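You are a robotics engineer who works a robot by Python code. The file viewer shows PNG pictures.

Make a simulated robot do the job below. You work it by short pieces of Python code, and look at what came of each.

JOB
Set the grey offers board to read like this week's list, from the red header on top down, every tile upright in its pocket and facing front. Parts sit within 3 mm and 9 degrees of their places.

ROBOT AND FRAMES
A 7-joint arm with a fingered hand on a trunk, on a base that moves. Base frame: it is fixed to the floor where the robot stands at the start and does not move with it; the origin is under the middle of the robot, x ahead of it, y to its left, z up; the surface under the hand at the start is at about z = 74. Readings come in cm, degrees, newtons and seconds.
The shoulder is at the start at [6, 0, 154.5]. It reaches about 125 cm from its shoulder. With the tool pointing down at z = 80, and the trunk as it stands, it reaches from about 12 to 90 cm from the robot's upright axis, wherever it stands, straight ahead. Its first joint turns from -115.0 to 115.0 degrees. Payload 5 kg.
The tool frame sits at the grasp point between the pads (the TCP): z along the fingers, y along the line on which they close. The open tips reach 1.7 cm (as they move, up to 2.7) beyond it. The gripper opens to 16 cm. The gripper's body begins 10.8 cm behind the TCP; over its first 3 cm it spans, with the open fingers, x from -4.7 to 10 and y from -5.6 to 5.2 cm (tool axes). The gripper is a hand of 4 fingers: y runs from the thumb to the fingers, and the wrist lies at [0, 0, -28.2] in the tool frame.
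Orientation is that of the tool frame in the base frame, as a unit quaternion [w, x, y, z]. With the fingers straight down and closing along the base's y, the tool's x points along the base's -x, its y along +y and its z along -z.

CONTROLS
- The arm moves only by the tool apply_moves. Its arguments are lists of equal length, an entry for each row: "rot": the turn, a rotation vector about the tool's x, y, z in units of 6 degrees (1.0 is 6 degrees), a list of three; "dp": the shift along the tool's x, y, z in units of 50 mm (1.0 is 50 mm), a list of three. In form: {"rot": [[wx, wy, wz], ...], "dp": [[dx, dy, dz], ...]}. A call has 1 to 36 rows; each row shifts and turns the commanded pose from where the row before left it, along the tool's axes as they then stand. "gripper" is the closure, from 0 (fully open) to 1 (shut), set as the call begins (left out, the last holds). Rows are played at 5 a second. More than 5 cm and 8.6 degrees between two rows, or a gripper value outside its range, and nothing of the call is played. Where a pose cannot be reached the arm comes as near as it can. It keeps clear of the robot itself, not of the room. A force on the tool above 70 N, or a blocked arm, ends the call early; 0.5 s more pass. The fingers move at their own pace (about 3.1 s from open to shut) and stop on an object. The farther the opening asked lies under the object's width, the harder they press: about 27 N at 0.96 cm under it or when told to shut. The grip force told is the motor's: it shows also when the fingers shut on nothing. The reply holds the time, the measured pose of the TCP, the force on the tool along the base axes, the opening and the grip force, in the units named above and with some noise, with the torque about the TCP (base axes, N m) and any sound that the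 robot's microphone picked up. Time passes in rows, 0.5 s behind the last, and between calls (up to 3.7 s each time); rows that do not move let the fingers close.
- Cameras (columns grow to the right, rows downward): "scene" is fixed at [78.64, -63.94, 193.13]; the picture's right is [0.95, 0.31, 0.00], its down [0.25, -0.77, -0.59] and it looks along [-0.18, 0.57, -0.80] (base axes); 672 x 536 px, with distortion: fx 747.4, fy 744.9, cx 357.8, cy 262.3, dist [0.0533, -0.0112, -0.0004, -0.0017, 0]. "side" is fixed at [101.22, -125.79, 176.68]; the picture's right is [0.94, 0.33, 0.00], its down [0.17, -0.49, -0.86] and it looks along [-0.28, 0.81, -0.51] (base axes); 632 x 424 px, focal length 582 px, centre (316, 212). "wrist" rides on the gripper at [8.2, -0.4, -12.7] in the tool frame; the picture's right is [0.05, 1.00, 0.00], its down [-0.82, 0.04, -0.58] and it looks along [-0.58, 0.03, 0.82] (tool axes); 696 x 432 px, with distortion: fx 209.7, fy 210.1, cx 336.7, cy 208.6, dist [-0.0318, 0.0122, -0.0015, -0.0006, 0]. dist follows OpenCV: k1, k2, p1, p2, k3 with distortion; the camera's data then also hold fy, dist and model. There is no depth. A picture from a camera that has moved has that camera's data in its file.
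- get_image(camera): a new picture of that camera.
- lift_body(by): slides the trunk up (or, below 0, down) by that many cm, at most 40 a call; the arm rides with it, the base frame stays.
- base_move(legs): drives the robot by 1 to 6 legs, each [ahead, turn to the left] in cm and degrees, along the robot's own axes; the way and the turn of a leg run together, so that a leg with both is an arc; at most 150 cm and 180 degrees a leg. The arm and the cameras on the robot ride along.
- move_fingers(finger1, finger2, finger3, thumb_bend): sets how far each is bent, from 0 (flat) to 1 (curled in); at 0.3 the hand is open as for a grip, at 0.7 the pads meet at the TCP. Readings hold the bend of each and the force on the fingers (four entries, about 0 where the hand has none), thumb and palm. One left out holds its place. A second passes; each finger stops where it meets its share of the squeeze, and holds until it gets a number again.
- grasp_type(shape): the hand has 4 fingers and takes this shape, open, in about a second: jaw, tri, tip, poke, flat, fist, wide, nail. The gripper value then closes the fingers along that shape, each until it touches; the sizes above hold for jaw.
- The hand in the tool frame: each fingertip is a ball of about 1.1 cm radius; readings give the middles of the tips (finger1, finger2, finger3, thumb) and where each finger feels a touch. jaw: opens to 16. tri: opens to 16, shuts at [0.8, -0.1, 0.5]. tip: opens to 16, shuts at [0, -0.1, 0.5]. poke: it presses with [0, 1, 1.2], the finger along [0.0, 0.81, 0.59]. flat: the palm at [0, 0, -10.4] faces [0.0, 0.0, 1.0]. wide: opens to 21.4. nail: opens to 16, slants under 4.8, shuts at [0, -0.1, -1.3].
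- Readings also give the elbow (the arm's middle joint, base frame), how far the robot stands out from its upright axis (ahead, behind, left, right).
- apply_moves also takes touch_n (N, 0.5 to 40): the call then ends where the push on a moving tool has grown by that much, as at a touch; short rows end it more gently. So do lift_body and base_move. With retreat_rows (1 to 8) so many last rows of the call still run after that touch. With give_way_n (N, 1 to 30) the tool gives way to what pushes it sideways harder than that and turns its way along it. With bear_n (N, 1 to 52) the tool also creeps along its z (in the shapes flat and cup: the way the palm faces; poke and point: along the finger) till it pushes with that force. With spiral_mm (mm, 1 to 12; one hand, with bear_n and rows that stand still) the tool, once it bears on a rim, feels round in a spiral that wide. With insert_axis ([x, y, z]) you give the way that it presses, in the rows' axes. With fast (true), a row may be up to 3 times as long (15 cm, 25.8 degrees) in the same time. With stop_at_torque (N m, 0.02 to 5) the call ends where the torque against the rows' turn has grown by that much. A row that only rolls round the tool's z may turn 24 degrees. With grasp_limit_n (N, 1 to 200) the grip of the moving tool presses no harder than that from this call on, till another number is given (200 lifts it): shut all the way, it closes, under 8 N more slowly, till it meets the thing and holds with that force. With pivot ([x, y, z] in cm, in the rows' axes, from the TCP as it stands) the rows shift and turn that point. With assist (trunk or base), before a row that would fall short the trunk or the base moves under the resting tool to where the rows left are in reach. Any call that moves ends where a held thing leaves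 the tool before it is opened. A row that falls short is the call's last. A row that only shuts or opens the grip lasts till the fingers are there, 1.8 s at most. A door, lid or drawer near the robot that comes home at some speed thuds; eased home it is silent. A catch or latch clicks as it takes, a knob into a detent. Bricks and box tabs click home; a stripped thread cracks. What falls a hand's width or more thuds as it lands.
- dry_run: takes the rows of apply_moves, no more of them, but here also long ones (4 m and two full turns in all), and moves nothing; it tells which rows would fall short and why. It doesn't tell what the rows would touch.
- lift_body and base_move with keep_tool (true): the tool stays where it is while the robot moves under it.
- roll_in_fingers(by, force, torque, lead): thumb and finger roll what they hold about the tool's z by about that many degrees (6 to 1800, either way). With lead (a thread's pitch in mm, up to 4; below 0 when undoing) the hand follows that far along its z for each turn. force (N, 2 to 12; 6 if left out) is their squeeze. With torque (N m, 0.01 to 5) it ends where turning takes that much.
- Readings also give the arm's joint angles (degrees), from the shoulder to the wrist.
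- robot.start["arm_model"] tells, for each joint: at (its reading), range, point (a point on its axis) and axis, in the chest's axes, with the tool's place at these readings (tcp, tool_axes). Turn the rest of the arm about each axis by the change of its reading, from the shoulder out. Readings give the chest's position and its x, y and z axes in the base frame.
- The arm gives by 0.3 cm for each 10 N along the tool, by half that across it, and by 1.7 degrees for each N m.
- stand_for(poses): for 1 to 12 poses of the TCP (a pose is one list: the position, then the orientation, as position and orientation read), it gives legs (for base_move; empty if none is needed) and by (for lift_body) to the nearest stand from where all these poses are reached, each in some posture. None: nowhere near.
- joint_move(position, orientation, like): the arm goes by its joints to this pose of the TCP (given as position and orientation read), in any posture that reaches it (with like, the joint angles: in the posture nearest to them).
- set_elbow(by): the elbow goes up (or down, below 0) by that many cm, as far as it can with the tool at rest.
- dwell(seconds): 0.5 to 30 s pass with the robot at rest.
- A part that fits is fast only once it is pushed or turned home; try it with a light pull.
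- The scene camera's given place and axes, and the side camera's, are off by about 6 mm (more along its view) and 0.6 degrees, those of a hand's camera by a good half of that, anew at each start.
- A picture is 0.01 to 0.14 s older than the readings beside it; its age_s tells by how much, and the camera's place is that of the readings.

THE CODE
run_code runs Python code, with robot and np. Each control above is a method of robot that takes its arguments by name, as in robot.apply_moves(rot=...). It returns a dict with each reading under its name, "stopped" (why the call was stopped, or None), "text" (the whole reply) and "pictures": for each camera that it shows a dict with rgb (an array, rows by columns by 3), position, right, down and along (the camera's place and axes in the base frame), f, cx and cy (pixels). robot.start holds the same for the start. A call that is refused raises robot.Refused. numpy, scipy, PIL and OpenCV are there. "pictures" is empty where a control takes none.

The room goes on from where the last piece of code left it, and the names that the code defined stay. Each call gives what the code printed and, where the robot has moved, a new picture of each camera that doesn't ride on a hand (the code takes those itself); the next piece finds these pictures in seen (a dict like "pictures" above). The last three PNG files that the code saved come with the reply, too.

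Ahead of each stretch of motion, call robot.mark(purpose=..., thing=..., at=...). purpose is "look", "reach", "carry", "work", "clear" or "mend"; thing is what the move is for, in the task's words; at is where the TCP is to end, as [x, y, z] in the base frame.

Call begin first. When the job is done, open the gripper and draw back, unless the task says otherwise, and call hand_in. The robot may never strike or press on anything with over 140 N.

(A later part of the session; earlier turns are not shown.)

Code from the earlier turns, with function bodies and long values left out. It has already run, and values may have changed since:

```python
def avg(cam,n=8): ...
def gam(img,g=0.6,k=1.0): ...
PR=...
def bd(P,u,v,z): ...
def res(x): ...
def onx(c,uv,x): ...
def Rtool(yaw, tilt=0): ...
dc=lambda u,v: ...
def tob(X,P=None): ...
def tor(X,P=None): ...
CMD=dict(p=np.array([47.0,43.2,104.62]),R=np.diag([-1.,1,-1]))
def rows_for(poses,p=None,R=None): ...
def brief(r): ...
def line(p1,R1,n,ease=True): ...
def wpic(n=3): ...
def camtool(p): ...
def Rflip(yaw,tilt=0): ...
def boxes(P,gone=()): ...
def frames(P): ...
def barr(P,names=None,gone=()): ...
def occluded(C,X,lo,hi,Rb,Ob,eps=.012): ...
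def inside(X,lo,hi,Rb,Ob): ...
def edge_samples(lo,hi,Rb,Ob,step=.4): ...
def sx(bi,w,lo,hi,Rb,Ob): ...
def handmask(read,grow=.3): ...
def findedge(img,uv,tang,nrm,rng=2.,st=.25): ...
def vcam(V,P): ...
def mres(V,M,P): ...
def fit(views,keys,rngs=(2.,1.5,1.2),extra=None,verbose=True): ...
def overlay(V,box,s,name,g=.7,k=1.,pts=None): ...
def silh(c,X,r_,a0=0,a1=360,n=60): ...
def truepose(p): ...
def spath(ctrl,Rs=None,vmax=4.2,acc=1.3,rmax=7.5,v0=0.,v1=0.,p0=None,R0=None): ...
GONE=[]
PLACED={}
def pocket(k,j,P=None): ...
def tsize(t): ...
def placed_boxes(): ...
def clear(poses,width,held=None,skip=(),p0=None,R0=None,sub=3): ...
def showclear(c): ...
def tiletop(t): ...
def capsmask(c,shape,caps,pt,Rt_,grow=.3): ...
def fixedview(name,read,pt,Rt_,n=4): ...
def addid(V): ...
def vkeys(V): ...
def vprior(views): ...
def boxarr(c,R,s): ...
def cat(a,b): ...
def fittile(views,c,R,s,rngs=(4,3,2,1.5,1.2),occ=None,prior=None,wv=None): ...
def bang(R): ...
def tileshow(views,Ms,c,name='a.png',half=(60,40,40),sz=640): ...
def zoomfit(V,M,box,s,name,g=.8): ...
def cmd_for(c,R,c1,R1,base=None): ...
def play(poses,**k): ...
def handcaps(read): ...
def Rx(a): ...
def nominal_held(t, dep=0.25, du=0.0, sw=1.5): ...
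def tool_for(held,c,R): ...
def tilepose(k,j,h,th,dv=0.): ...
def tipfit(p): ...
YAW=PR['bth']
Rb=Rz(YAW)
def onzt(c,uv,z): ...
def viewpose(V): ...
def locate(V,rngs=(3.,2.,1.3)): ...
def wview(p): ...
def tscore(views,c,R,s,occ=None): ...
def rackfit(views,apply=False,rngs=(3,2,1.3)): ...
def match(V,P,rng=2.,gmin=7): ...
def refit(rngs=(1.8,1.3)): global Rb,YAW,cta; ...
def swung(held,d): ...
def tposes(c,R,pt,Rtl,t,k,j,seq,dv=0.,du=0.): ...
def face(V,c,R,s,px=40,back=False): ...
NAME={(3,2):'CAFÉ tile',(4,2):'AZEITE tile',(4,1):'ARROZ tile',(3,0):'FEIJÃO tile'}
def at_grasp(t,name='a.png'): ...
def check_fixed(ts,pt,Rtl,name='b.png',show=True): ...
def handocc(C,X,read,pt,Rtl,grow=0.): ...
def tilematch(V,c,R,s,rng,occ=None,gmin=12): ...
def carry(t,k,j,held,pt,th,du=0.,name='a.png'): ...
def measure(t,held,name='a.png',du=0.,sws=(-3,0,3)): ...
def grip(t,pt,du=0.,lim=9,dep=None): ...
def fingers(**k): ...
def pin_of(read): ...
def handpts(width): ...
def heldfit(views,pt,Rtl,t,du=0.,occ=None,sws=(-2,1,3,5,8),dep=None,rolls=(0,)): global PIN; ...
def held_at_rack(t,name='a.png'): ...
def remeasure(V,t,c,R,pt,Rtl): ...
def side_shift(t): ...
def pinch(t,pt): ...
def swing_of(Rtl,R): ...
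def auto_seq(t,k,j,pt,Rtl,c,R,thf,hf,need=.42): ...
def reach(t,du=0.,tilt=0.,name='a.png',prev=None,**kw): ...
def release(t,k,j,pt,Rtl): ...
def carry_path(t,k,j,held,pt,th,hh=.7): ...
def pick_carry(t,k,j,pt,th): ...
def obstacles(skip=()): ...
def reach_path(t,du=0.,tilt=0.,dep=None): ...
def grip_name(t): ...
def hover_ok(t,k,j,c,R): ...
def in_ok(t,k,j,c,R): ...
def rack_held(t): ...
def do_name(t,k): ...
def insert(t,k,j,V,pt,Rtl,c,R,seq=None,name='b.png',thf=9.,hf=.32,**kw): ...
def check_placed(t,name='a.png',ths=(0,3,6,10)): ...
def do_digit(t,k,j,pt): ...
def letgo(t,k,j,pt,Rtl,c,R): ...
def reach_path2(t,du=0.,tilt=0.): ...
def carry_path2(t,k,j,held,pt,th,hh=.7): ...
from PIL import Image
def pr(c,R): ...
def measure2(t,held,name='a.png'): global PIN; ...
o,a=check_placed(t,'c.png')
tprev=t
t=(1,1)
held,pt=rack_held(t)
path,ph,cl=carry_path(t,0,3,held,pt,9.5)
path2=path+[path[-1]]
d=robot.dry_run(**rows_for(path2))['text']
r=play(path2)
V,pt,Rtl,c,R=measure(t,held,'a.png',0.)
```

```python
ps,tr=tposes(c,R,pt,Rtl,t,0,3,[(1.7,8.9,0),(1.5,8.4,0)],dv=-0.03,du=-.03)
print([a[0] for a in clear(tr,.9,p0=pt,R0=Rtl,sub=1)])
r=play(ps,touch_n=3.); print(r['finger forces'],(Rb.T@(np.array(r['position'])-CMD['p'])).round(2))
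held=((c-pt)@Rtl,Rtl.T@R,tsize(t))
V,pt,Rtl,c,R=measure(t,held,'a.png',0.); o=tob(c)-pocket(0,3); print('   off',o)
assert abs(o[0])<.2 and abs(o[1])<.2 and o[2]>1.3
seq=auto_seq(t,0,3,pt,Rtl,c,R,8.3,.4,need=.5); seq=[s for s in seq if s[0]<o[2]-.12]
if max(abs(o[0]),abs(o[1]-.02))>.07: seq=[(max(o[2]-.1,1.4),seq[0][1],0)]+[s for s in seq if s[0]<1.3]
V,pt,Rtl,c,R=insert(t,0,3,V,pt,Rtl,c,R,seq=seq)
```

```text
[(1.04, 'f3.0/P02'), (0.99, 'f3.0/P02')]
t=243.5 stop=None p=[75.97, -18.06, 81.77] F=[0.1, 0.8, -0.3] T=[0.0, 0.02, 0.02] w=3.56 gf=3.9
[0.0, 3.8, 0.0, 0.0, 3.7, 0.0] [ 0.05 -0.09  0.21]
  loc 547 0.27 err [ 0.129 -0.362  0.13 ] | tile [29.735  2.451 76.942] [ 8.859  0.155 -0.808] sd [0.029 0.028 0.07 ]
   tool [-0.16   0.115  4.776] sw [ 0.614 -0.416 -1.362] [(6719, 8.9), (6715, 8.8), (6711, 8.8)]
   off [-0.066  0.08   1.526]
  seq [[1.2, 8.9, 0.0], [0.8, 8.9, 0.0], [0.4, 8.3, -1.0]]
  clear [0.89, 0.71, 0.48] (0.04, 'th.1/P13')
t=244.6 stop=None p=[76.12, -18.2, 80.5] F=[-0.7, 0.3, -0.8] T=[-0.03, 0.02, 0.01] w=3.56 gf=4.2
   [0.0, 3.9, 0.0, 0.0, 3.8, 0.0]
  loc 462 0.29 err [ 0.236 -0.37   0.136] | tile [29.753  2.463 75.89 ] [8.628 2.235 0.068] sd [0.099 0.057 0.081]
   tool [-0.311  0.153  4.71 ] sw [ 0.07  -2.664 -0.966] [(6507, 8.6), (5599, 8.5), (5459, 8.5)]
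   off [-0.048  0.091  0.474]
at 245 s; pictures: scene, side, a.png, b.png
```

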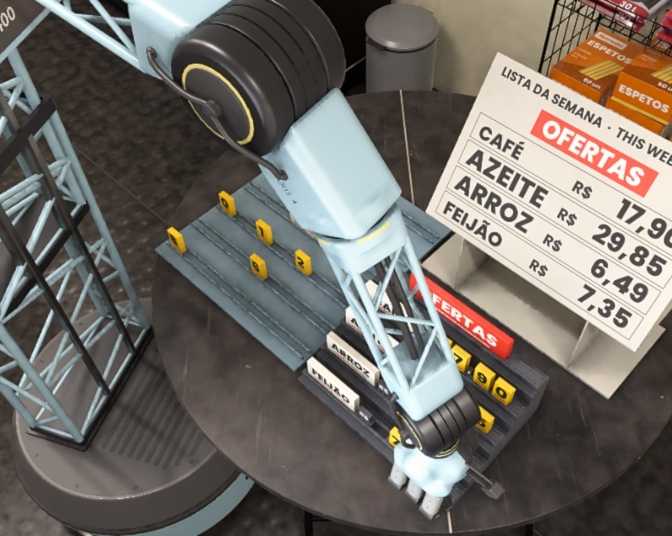

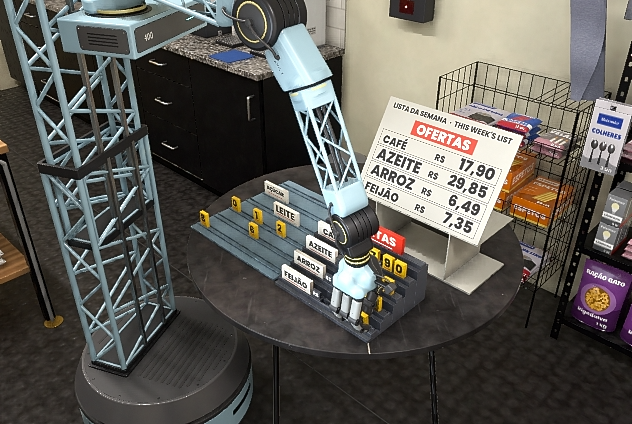

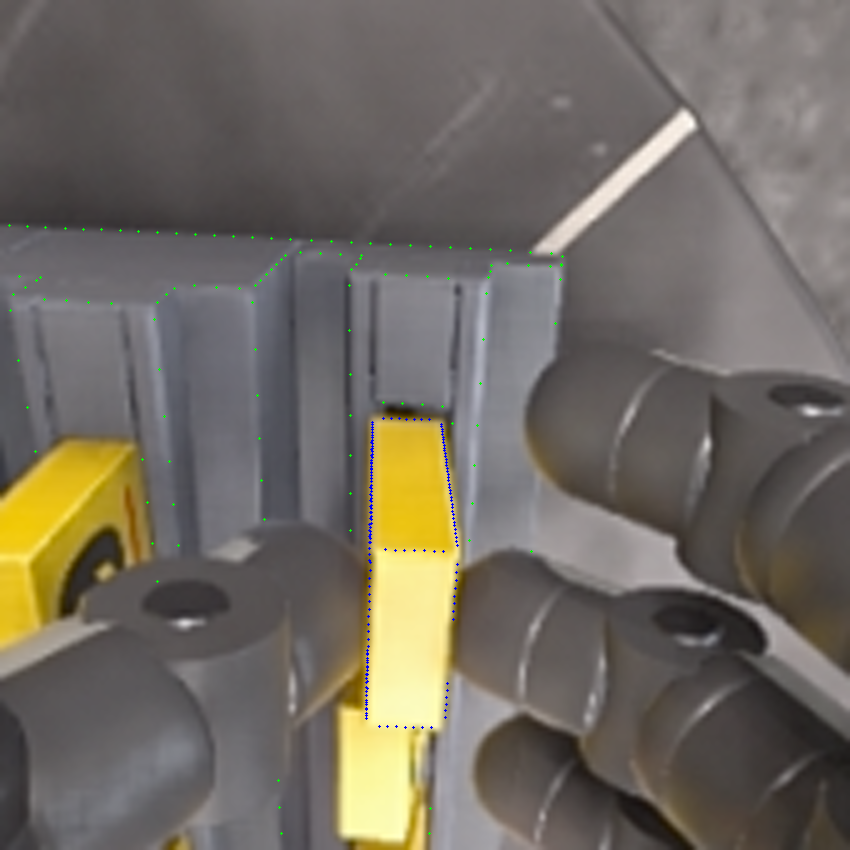

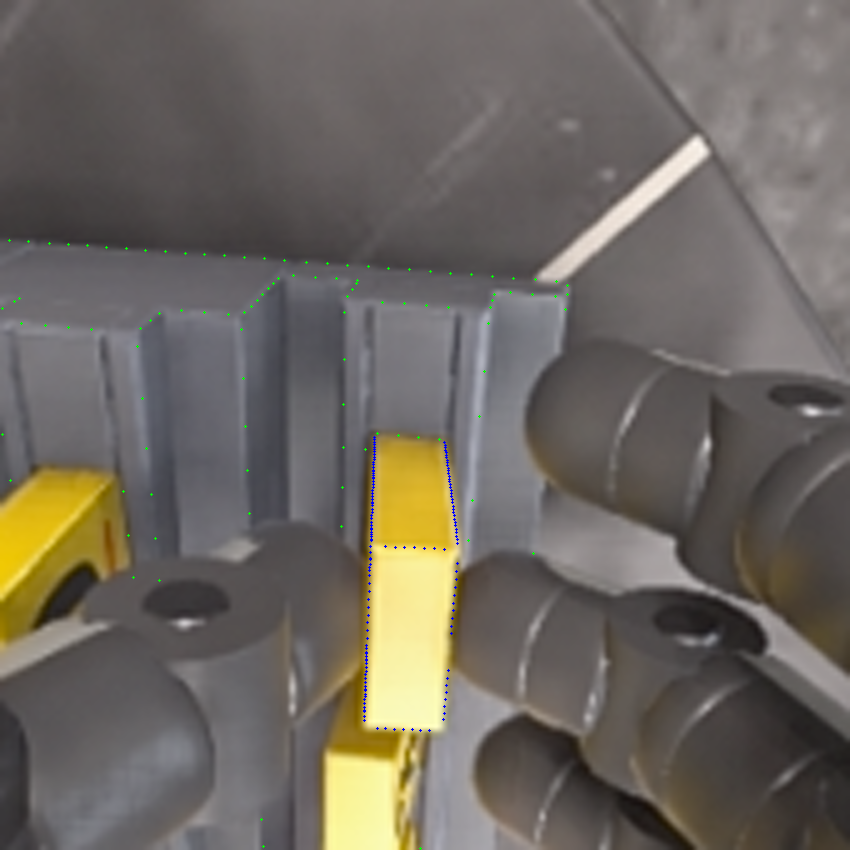

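```python
letgo(t,0,3,pt,Rtl,c,R)
```

```text
open clearance (0.04, 'th.1/P13')
t=245.6 stop=None p=[76.14, -18.18, 80.49] F=[0.1, -0.3, 0.4] T=[0.0, 0.01, -0.03] w=4.22 gf=0.0 
   [0.63, 0.64, 0.63, 0.64] [0.1, 0.1, 0.0, 0.0, 0.0, 0.1] [[2.99, 2.48, 0.62], [0.03, 2.3, 0.37], [-3.03, 2.34, 0.63], [0.05, -2.4, 0.38]]
  let go digit tile 5 off [0.036 0.053 0.096] ang [ 0.307  0.11  -1.186] [(6127, 0.3), (5608, 4.6), (4444, 5.6), (1422, 9.6)]
at 246 s; pictures: scene, side, c.png
```

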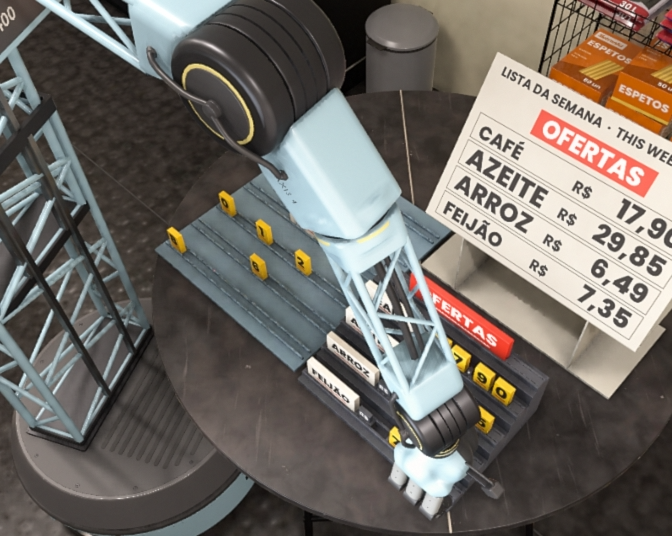

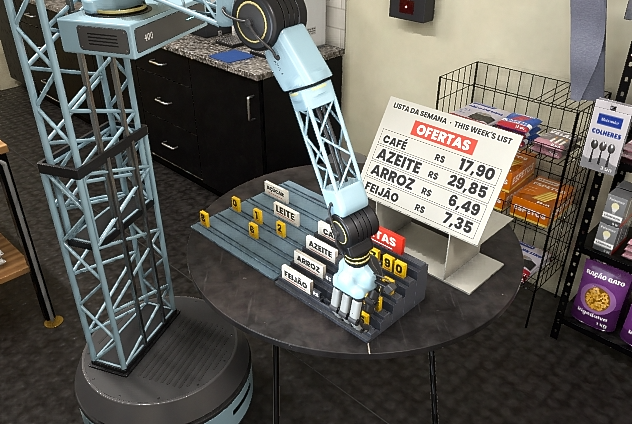

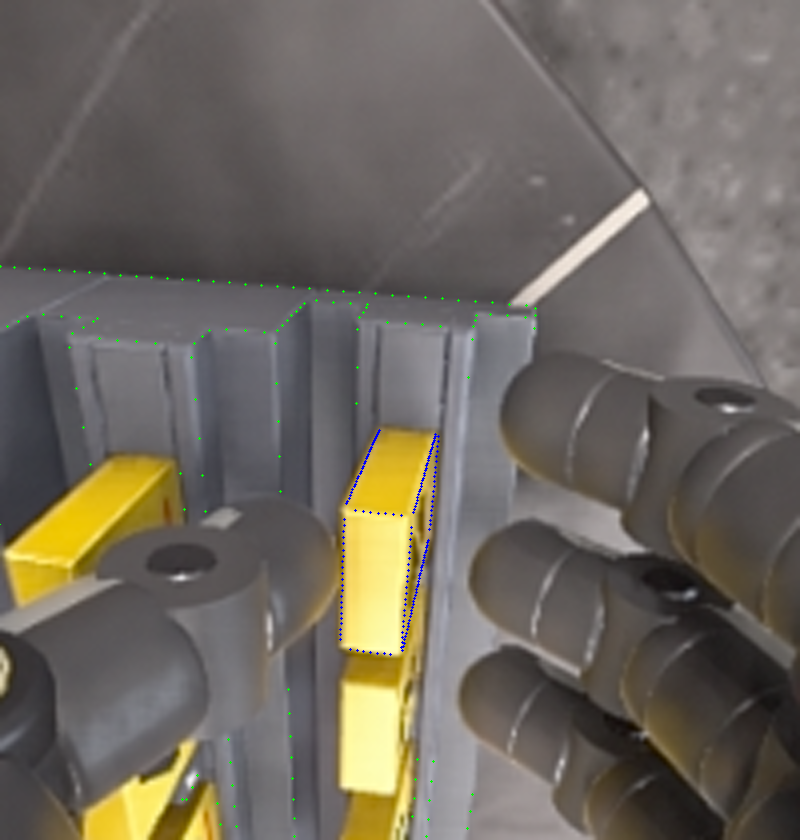

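```python
p0=CMD['p']; b0=tob(p0)
ctrl=[bd(PR,*a) for a in (b0+[0,-.4,6],b0+[-6,-4,14],[2,-6,101])]
path=spath(ctrl,[(.15,CMD['R']),(.9,Rflip(YAW,0))],vmax=4.2)
n1=next(i for i,(a,b) in enumerate(path) if a[2]>p0[2]+6)+1
cl1=[a[0] for a in clear(path[:n1],2.2,sub=2,skip=[t])]
cl2=[clear([path[i]],min(2.2+1.6*(i-n1+2),16),p0=path[i-1][0],R0=path[i-1][1],sub=2)[0][0] for i in range(n1,len(path))]
print(len(path),n1,cl1,cl2,path[-1][0]); assert min(a[0] for a in cl2)>2.5
d=robot.dry_run(**rows_for(path))['text']; assert d.startswith('every row'),d
robot.mark(purpose='clear',thing='offers board',at=path[-1][0].tolist())
r=play(path[:n1]); assert r['stopped'] is None
r=play(path[n1:],gripper=0.); print(r['text'])
```

```text
14 4 [(-0.25, 'th.1/P13'), (0.37, 'th.0/P13'), (1.57, 'th.0/P13'), (4.22, 'th.0/P13')] [(6.32, 'th.0/P12'), (8.23, 'th.0/P12'), (9.94, 'th.0/P21'), (11.26, 'th.0/P20'), (12.51, 'th.0/P20'), (13.43, 'th.0/P2n'), (14.19, 'th.0/P2n'), (14.83, 'th.0/P2n'), (15.43, 'th.0/P2n'), (15.74, 'th.0/P2n')] [ 47.346 -13.656 101.   ]
t=246.9 stop=None p=[73.7, -18.72, 89.27] F=[0.1, 0.2, -0.2] T=[-0.02, 0.01, 0.01] w=4.27 gf=0.0
t=249.3 stop=None p=[47.46, -13.69, 101.3] F=[1.3, 0.1, -0.7] T=[0.02, -0.02, 0.02] w=16.01 gf=0.0
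time: 249.3
position: [47.46, -13.69, 101.3]
orientation: [0.0, 0.976, -0.22, 0.002]
contact_force: [1.3, 0.1, -0.7]
wrist_torque: [0.02, -0.02, 0.02]
gripper_width: 16.01
gripper_force: 0.0
shape: jaw
bend: [0.3, 0.3, 0.3, 0.3]
finger forces: [0.1, 0.0, 0.1, 0.1, 0.1, 0.0]
fingertips: [[2.97, 9.07, 0.71], [-0.02, 9.05, 0.56], [-2.96, 9.11, 0.57], [-0.04, -9.33, 0.35]]
joint angles: [22.3, 60.3, 4.1, 127.7, 22.8, -8.9, 72.5]
elbow: [48.28, -17.32, 176.03]
joints allow a turn about the tool's z of: [180.0, -360.0]
trunk travel left (down, up): [-90.0, 9.0]
robot x, y, heading: [-0.13, 0.06, 0.1]
stands out: [57.6, 31.0, 35.0, 35.0]
chest position: [0.04, -0.01, 154.72]
chest axes: [[1.0, 0.0, -0.0001], [0.0, 1.0, 0.0], [0.0001, 0.0, 1.0]]
at 249 s; pictures: scene, side
```

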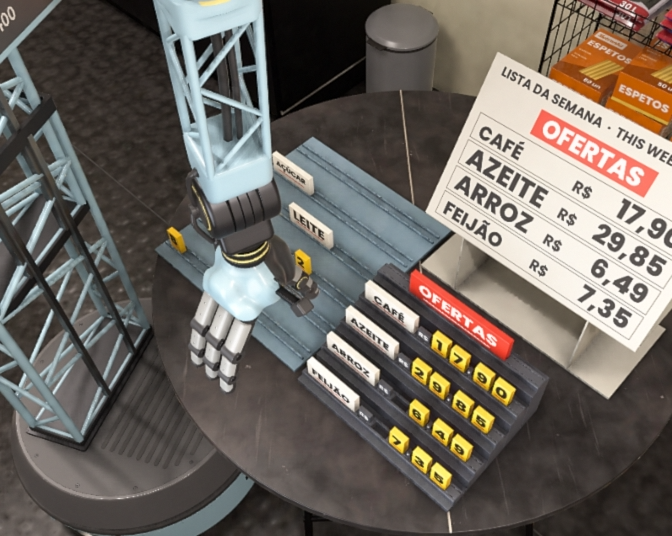

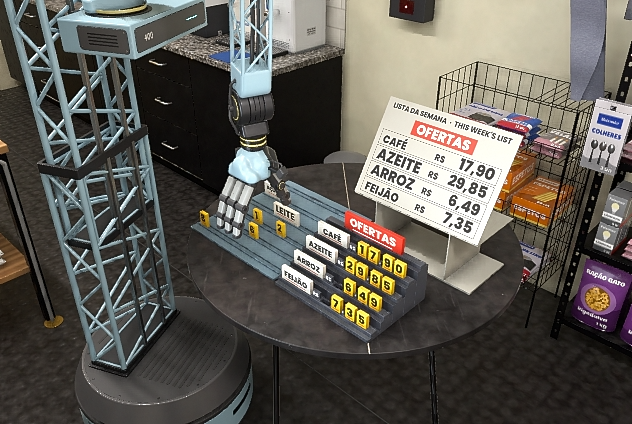

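```python
check_fixed(sorted(PLACED,key=lambda a:(-PLACED[a][0],str(PLACED[a][1]))),CMD['p'],CMD['R'])
ps_,_=avg('side',8); Image.fromarray(ps_['rgb']).crop((185,85,535,355)).resize((1400,1080),Image.LANCZOS).save('a.png')
pw_,_=avg('wrist',4); Image.fromarray(gam(pw_['f32'],.75)).rotate(-90,expand=True).resize((864,1392),Image.LANCZOS).save('c.png')
```

```text
placed header off [0.06 0.03 0.02] ang [-0.9  0.1  0.3]
  placed digit tile 1 off [0.01 0.03 0.09] ang [-0.9  0.2  0.3]
  placed digit tile 7 off [0.04 0.03 0.08] ang [-0.4  0.2  0.5]
  placed digit tile 9 off [0.02 0.02 0.03] ang [-1.7  0.1  0.4]
  placed digit tile 0 off [ 0.   -0.    0.09] ang [-1.6 -0.   0.2]
  placed CAFÉ tile off [-0.02  0.02  0.08] ang [-0.9  0.8  0.3]
  placed digit tile 2 off [0.02 0.02 0.07] ang [-1.4 -0.   0.3]
  placed digit tile 9 off [0.03 0.03 0.09] ang [-0.5  0.1  0.3]
  placed digit tile 8 off [-0.01  0.01  0.09] ang [-1.2  0.2  0.6]
  placed digit tile 5 off [0.04 0.03 0.06] ang [-1.1  0.2  0.2]
  placed AZEITE tile off [-0.04  0.01  0.11] ang [-0.9  0.8  0.4]
  placed digit tile 6 off [0.04 0.06 0.08] ang [-0.5 -0.1  0.6]
  placed digit tile 4 off [0.03 0.02 0.08] ang [-1.2 -0.1  0.4]
  placed digit tile 9 off [0.03 0.01 0.12] ang [-0.7 -0.1  0.4]
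  placed ARROZ tile off [-0.02  0.03  0.13] ang [-0.7  1.2  0.6]
  placed digit tile 7 off [0.02 0.05 0.07] ang [-0.3  0.2  0.6]
  placed digit tile 3 off [0.03 0.05 0.15] ang [0.2 0.3 0.5]
  placed digit tile 5 off [0.06 0.06 0.07] ang [-0.2 -0.   0.3]
  placed FEIJÃO tile off [-0.04  0.03  0.13] ang [-0.2  0.8  0.3]
at 249 s; pictures: b.png, a.png, c.png
```

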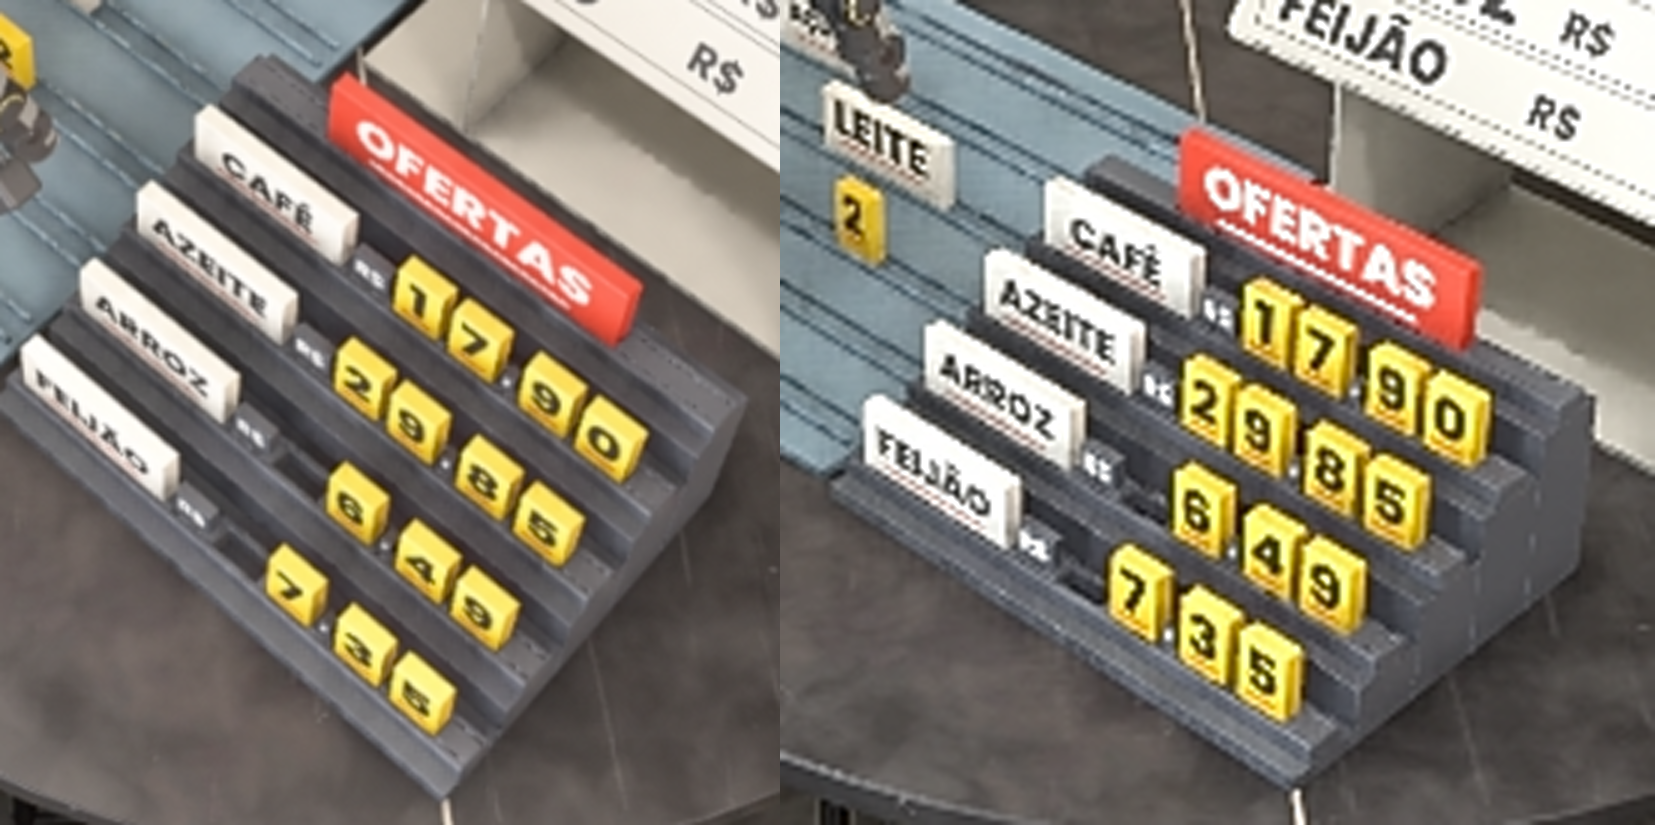

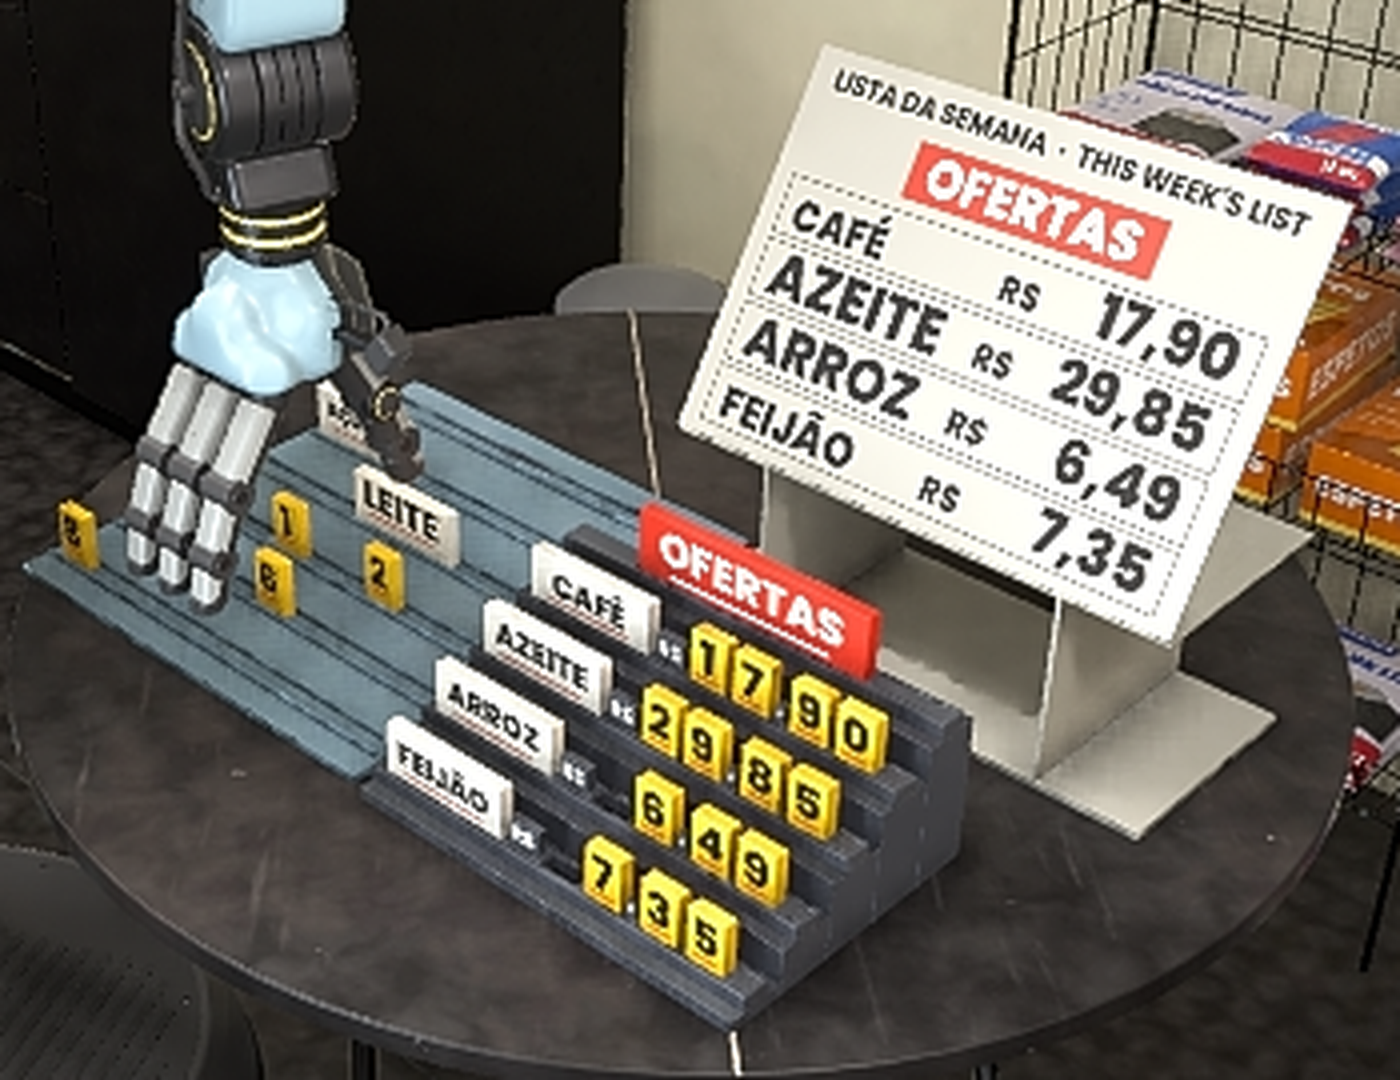

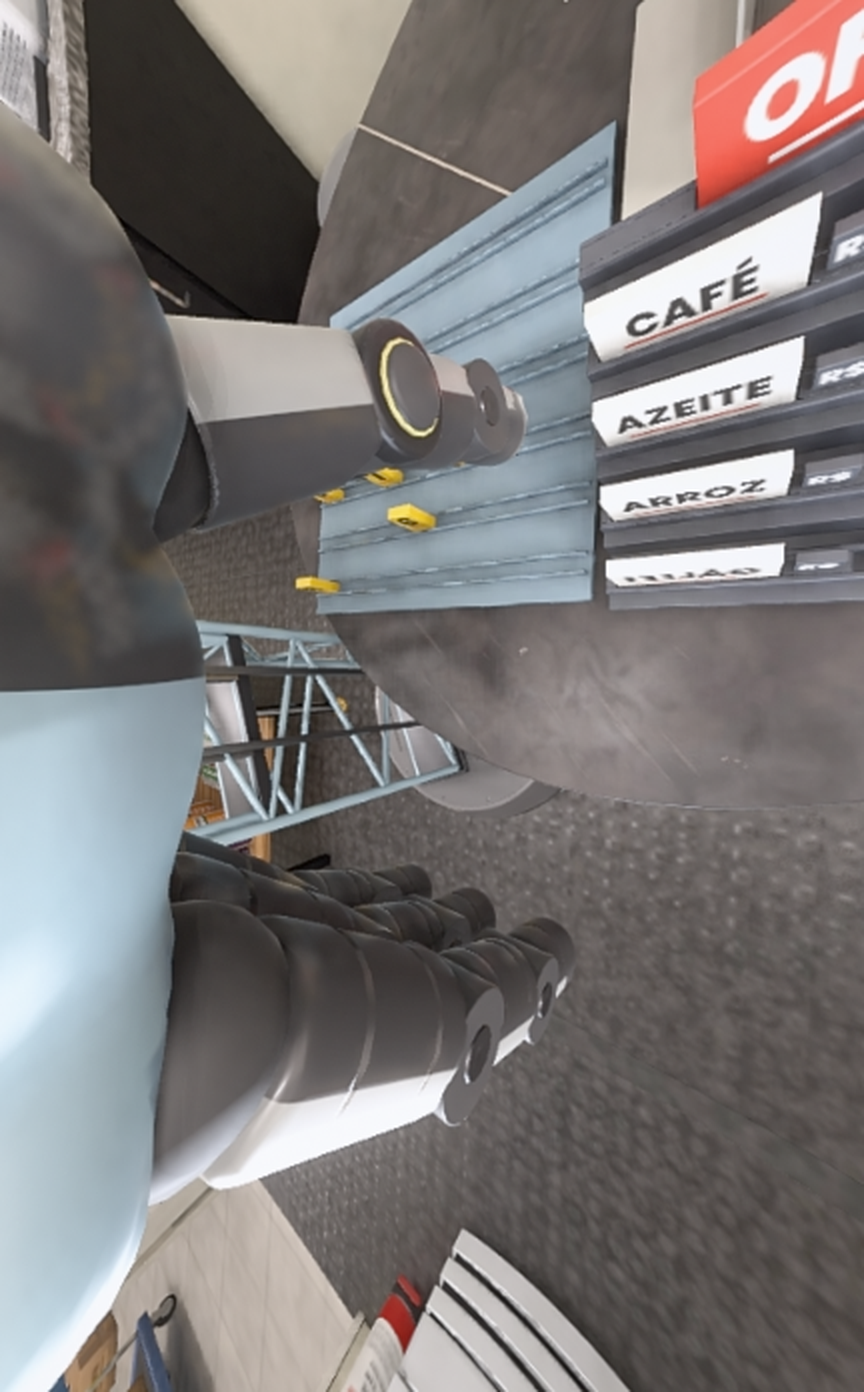

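Request:
hand_in()

```text
Handed in.
```

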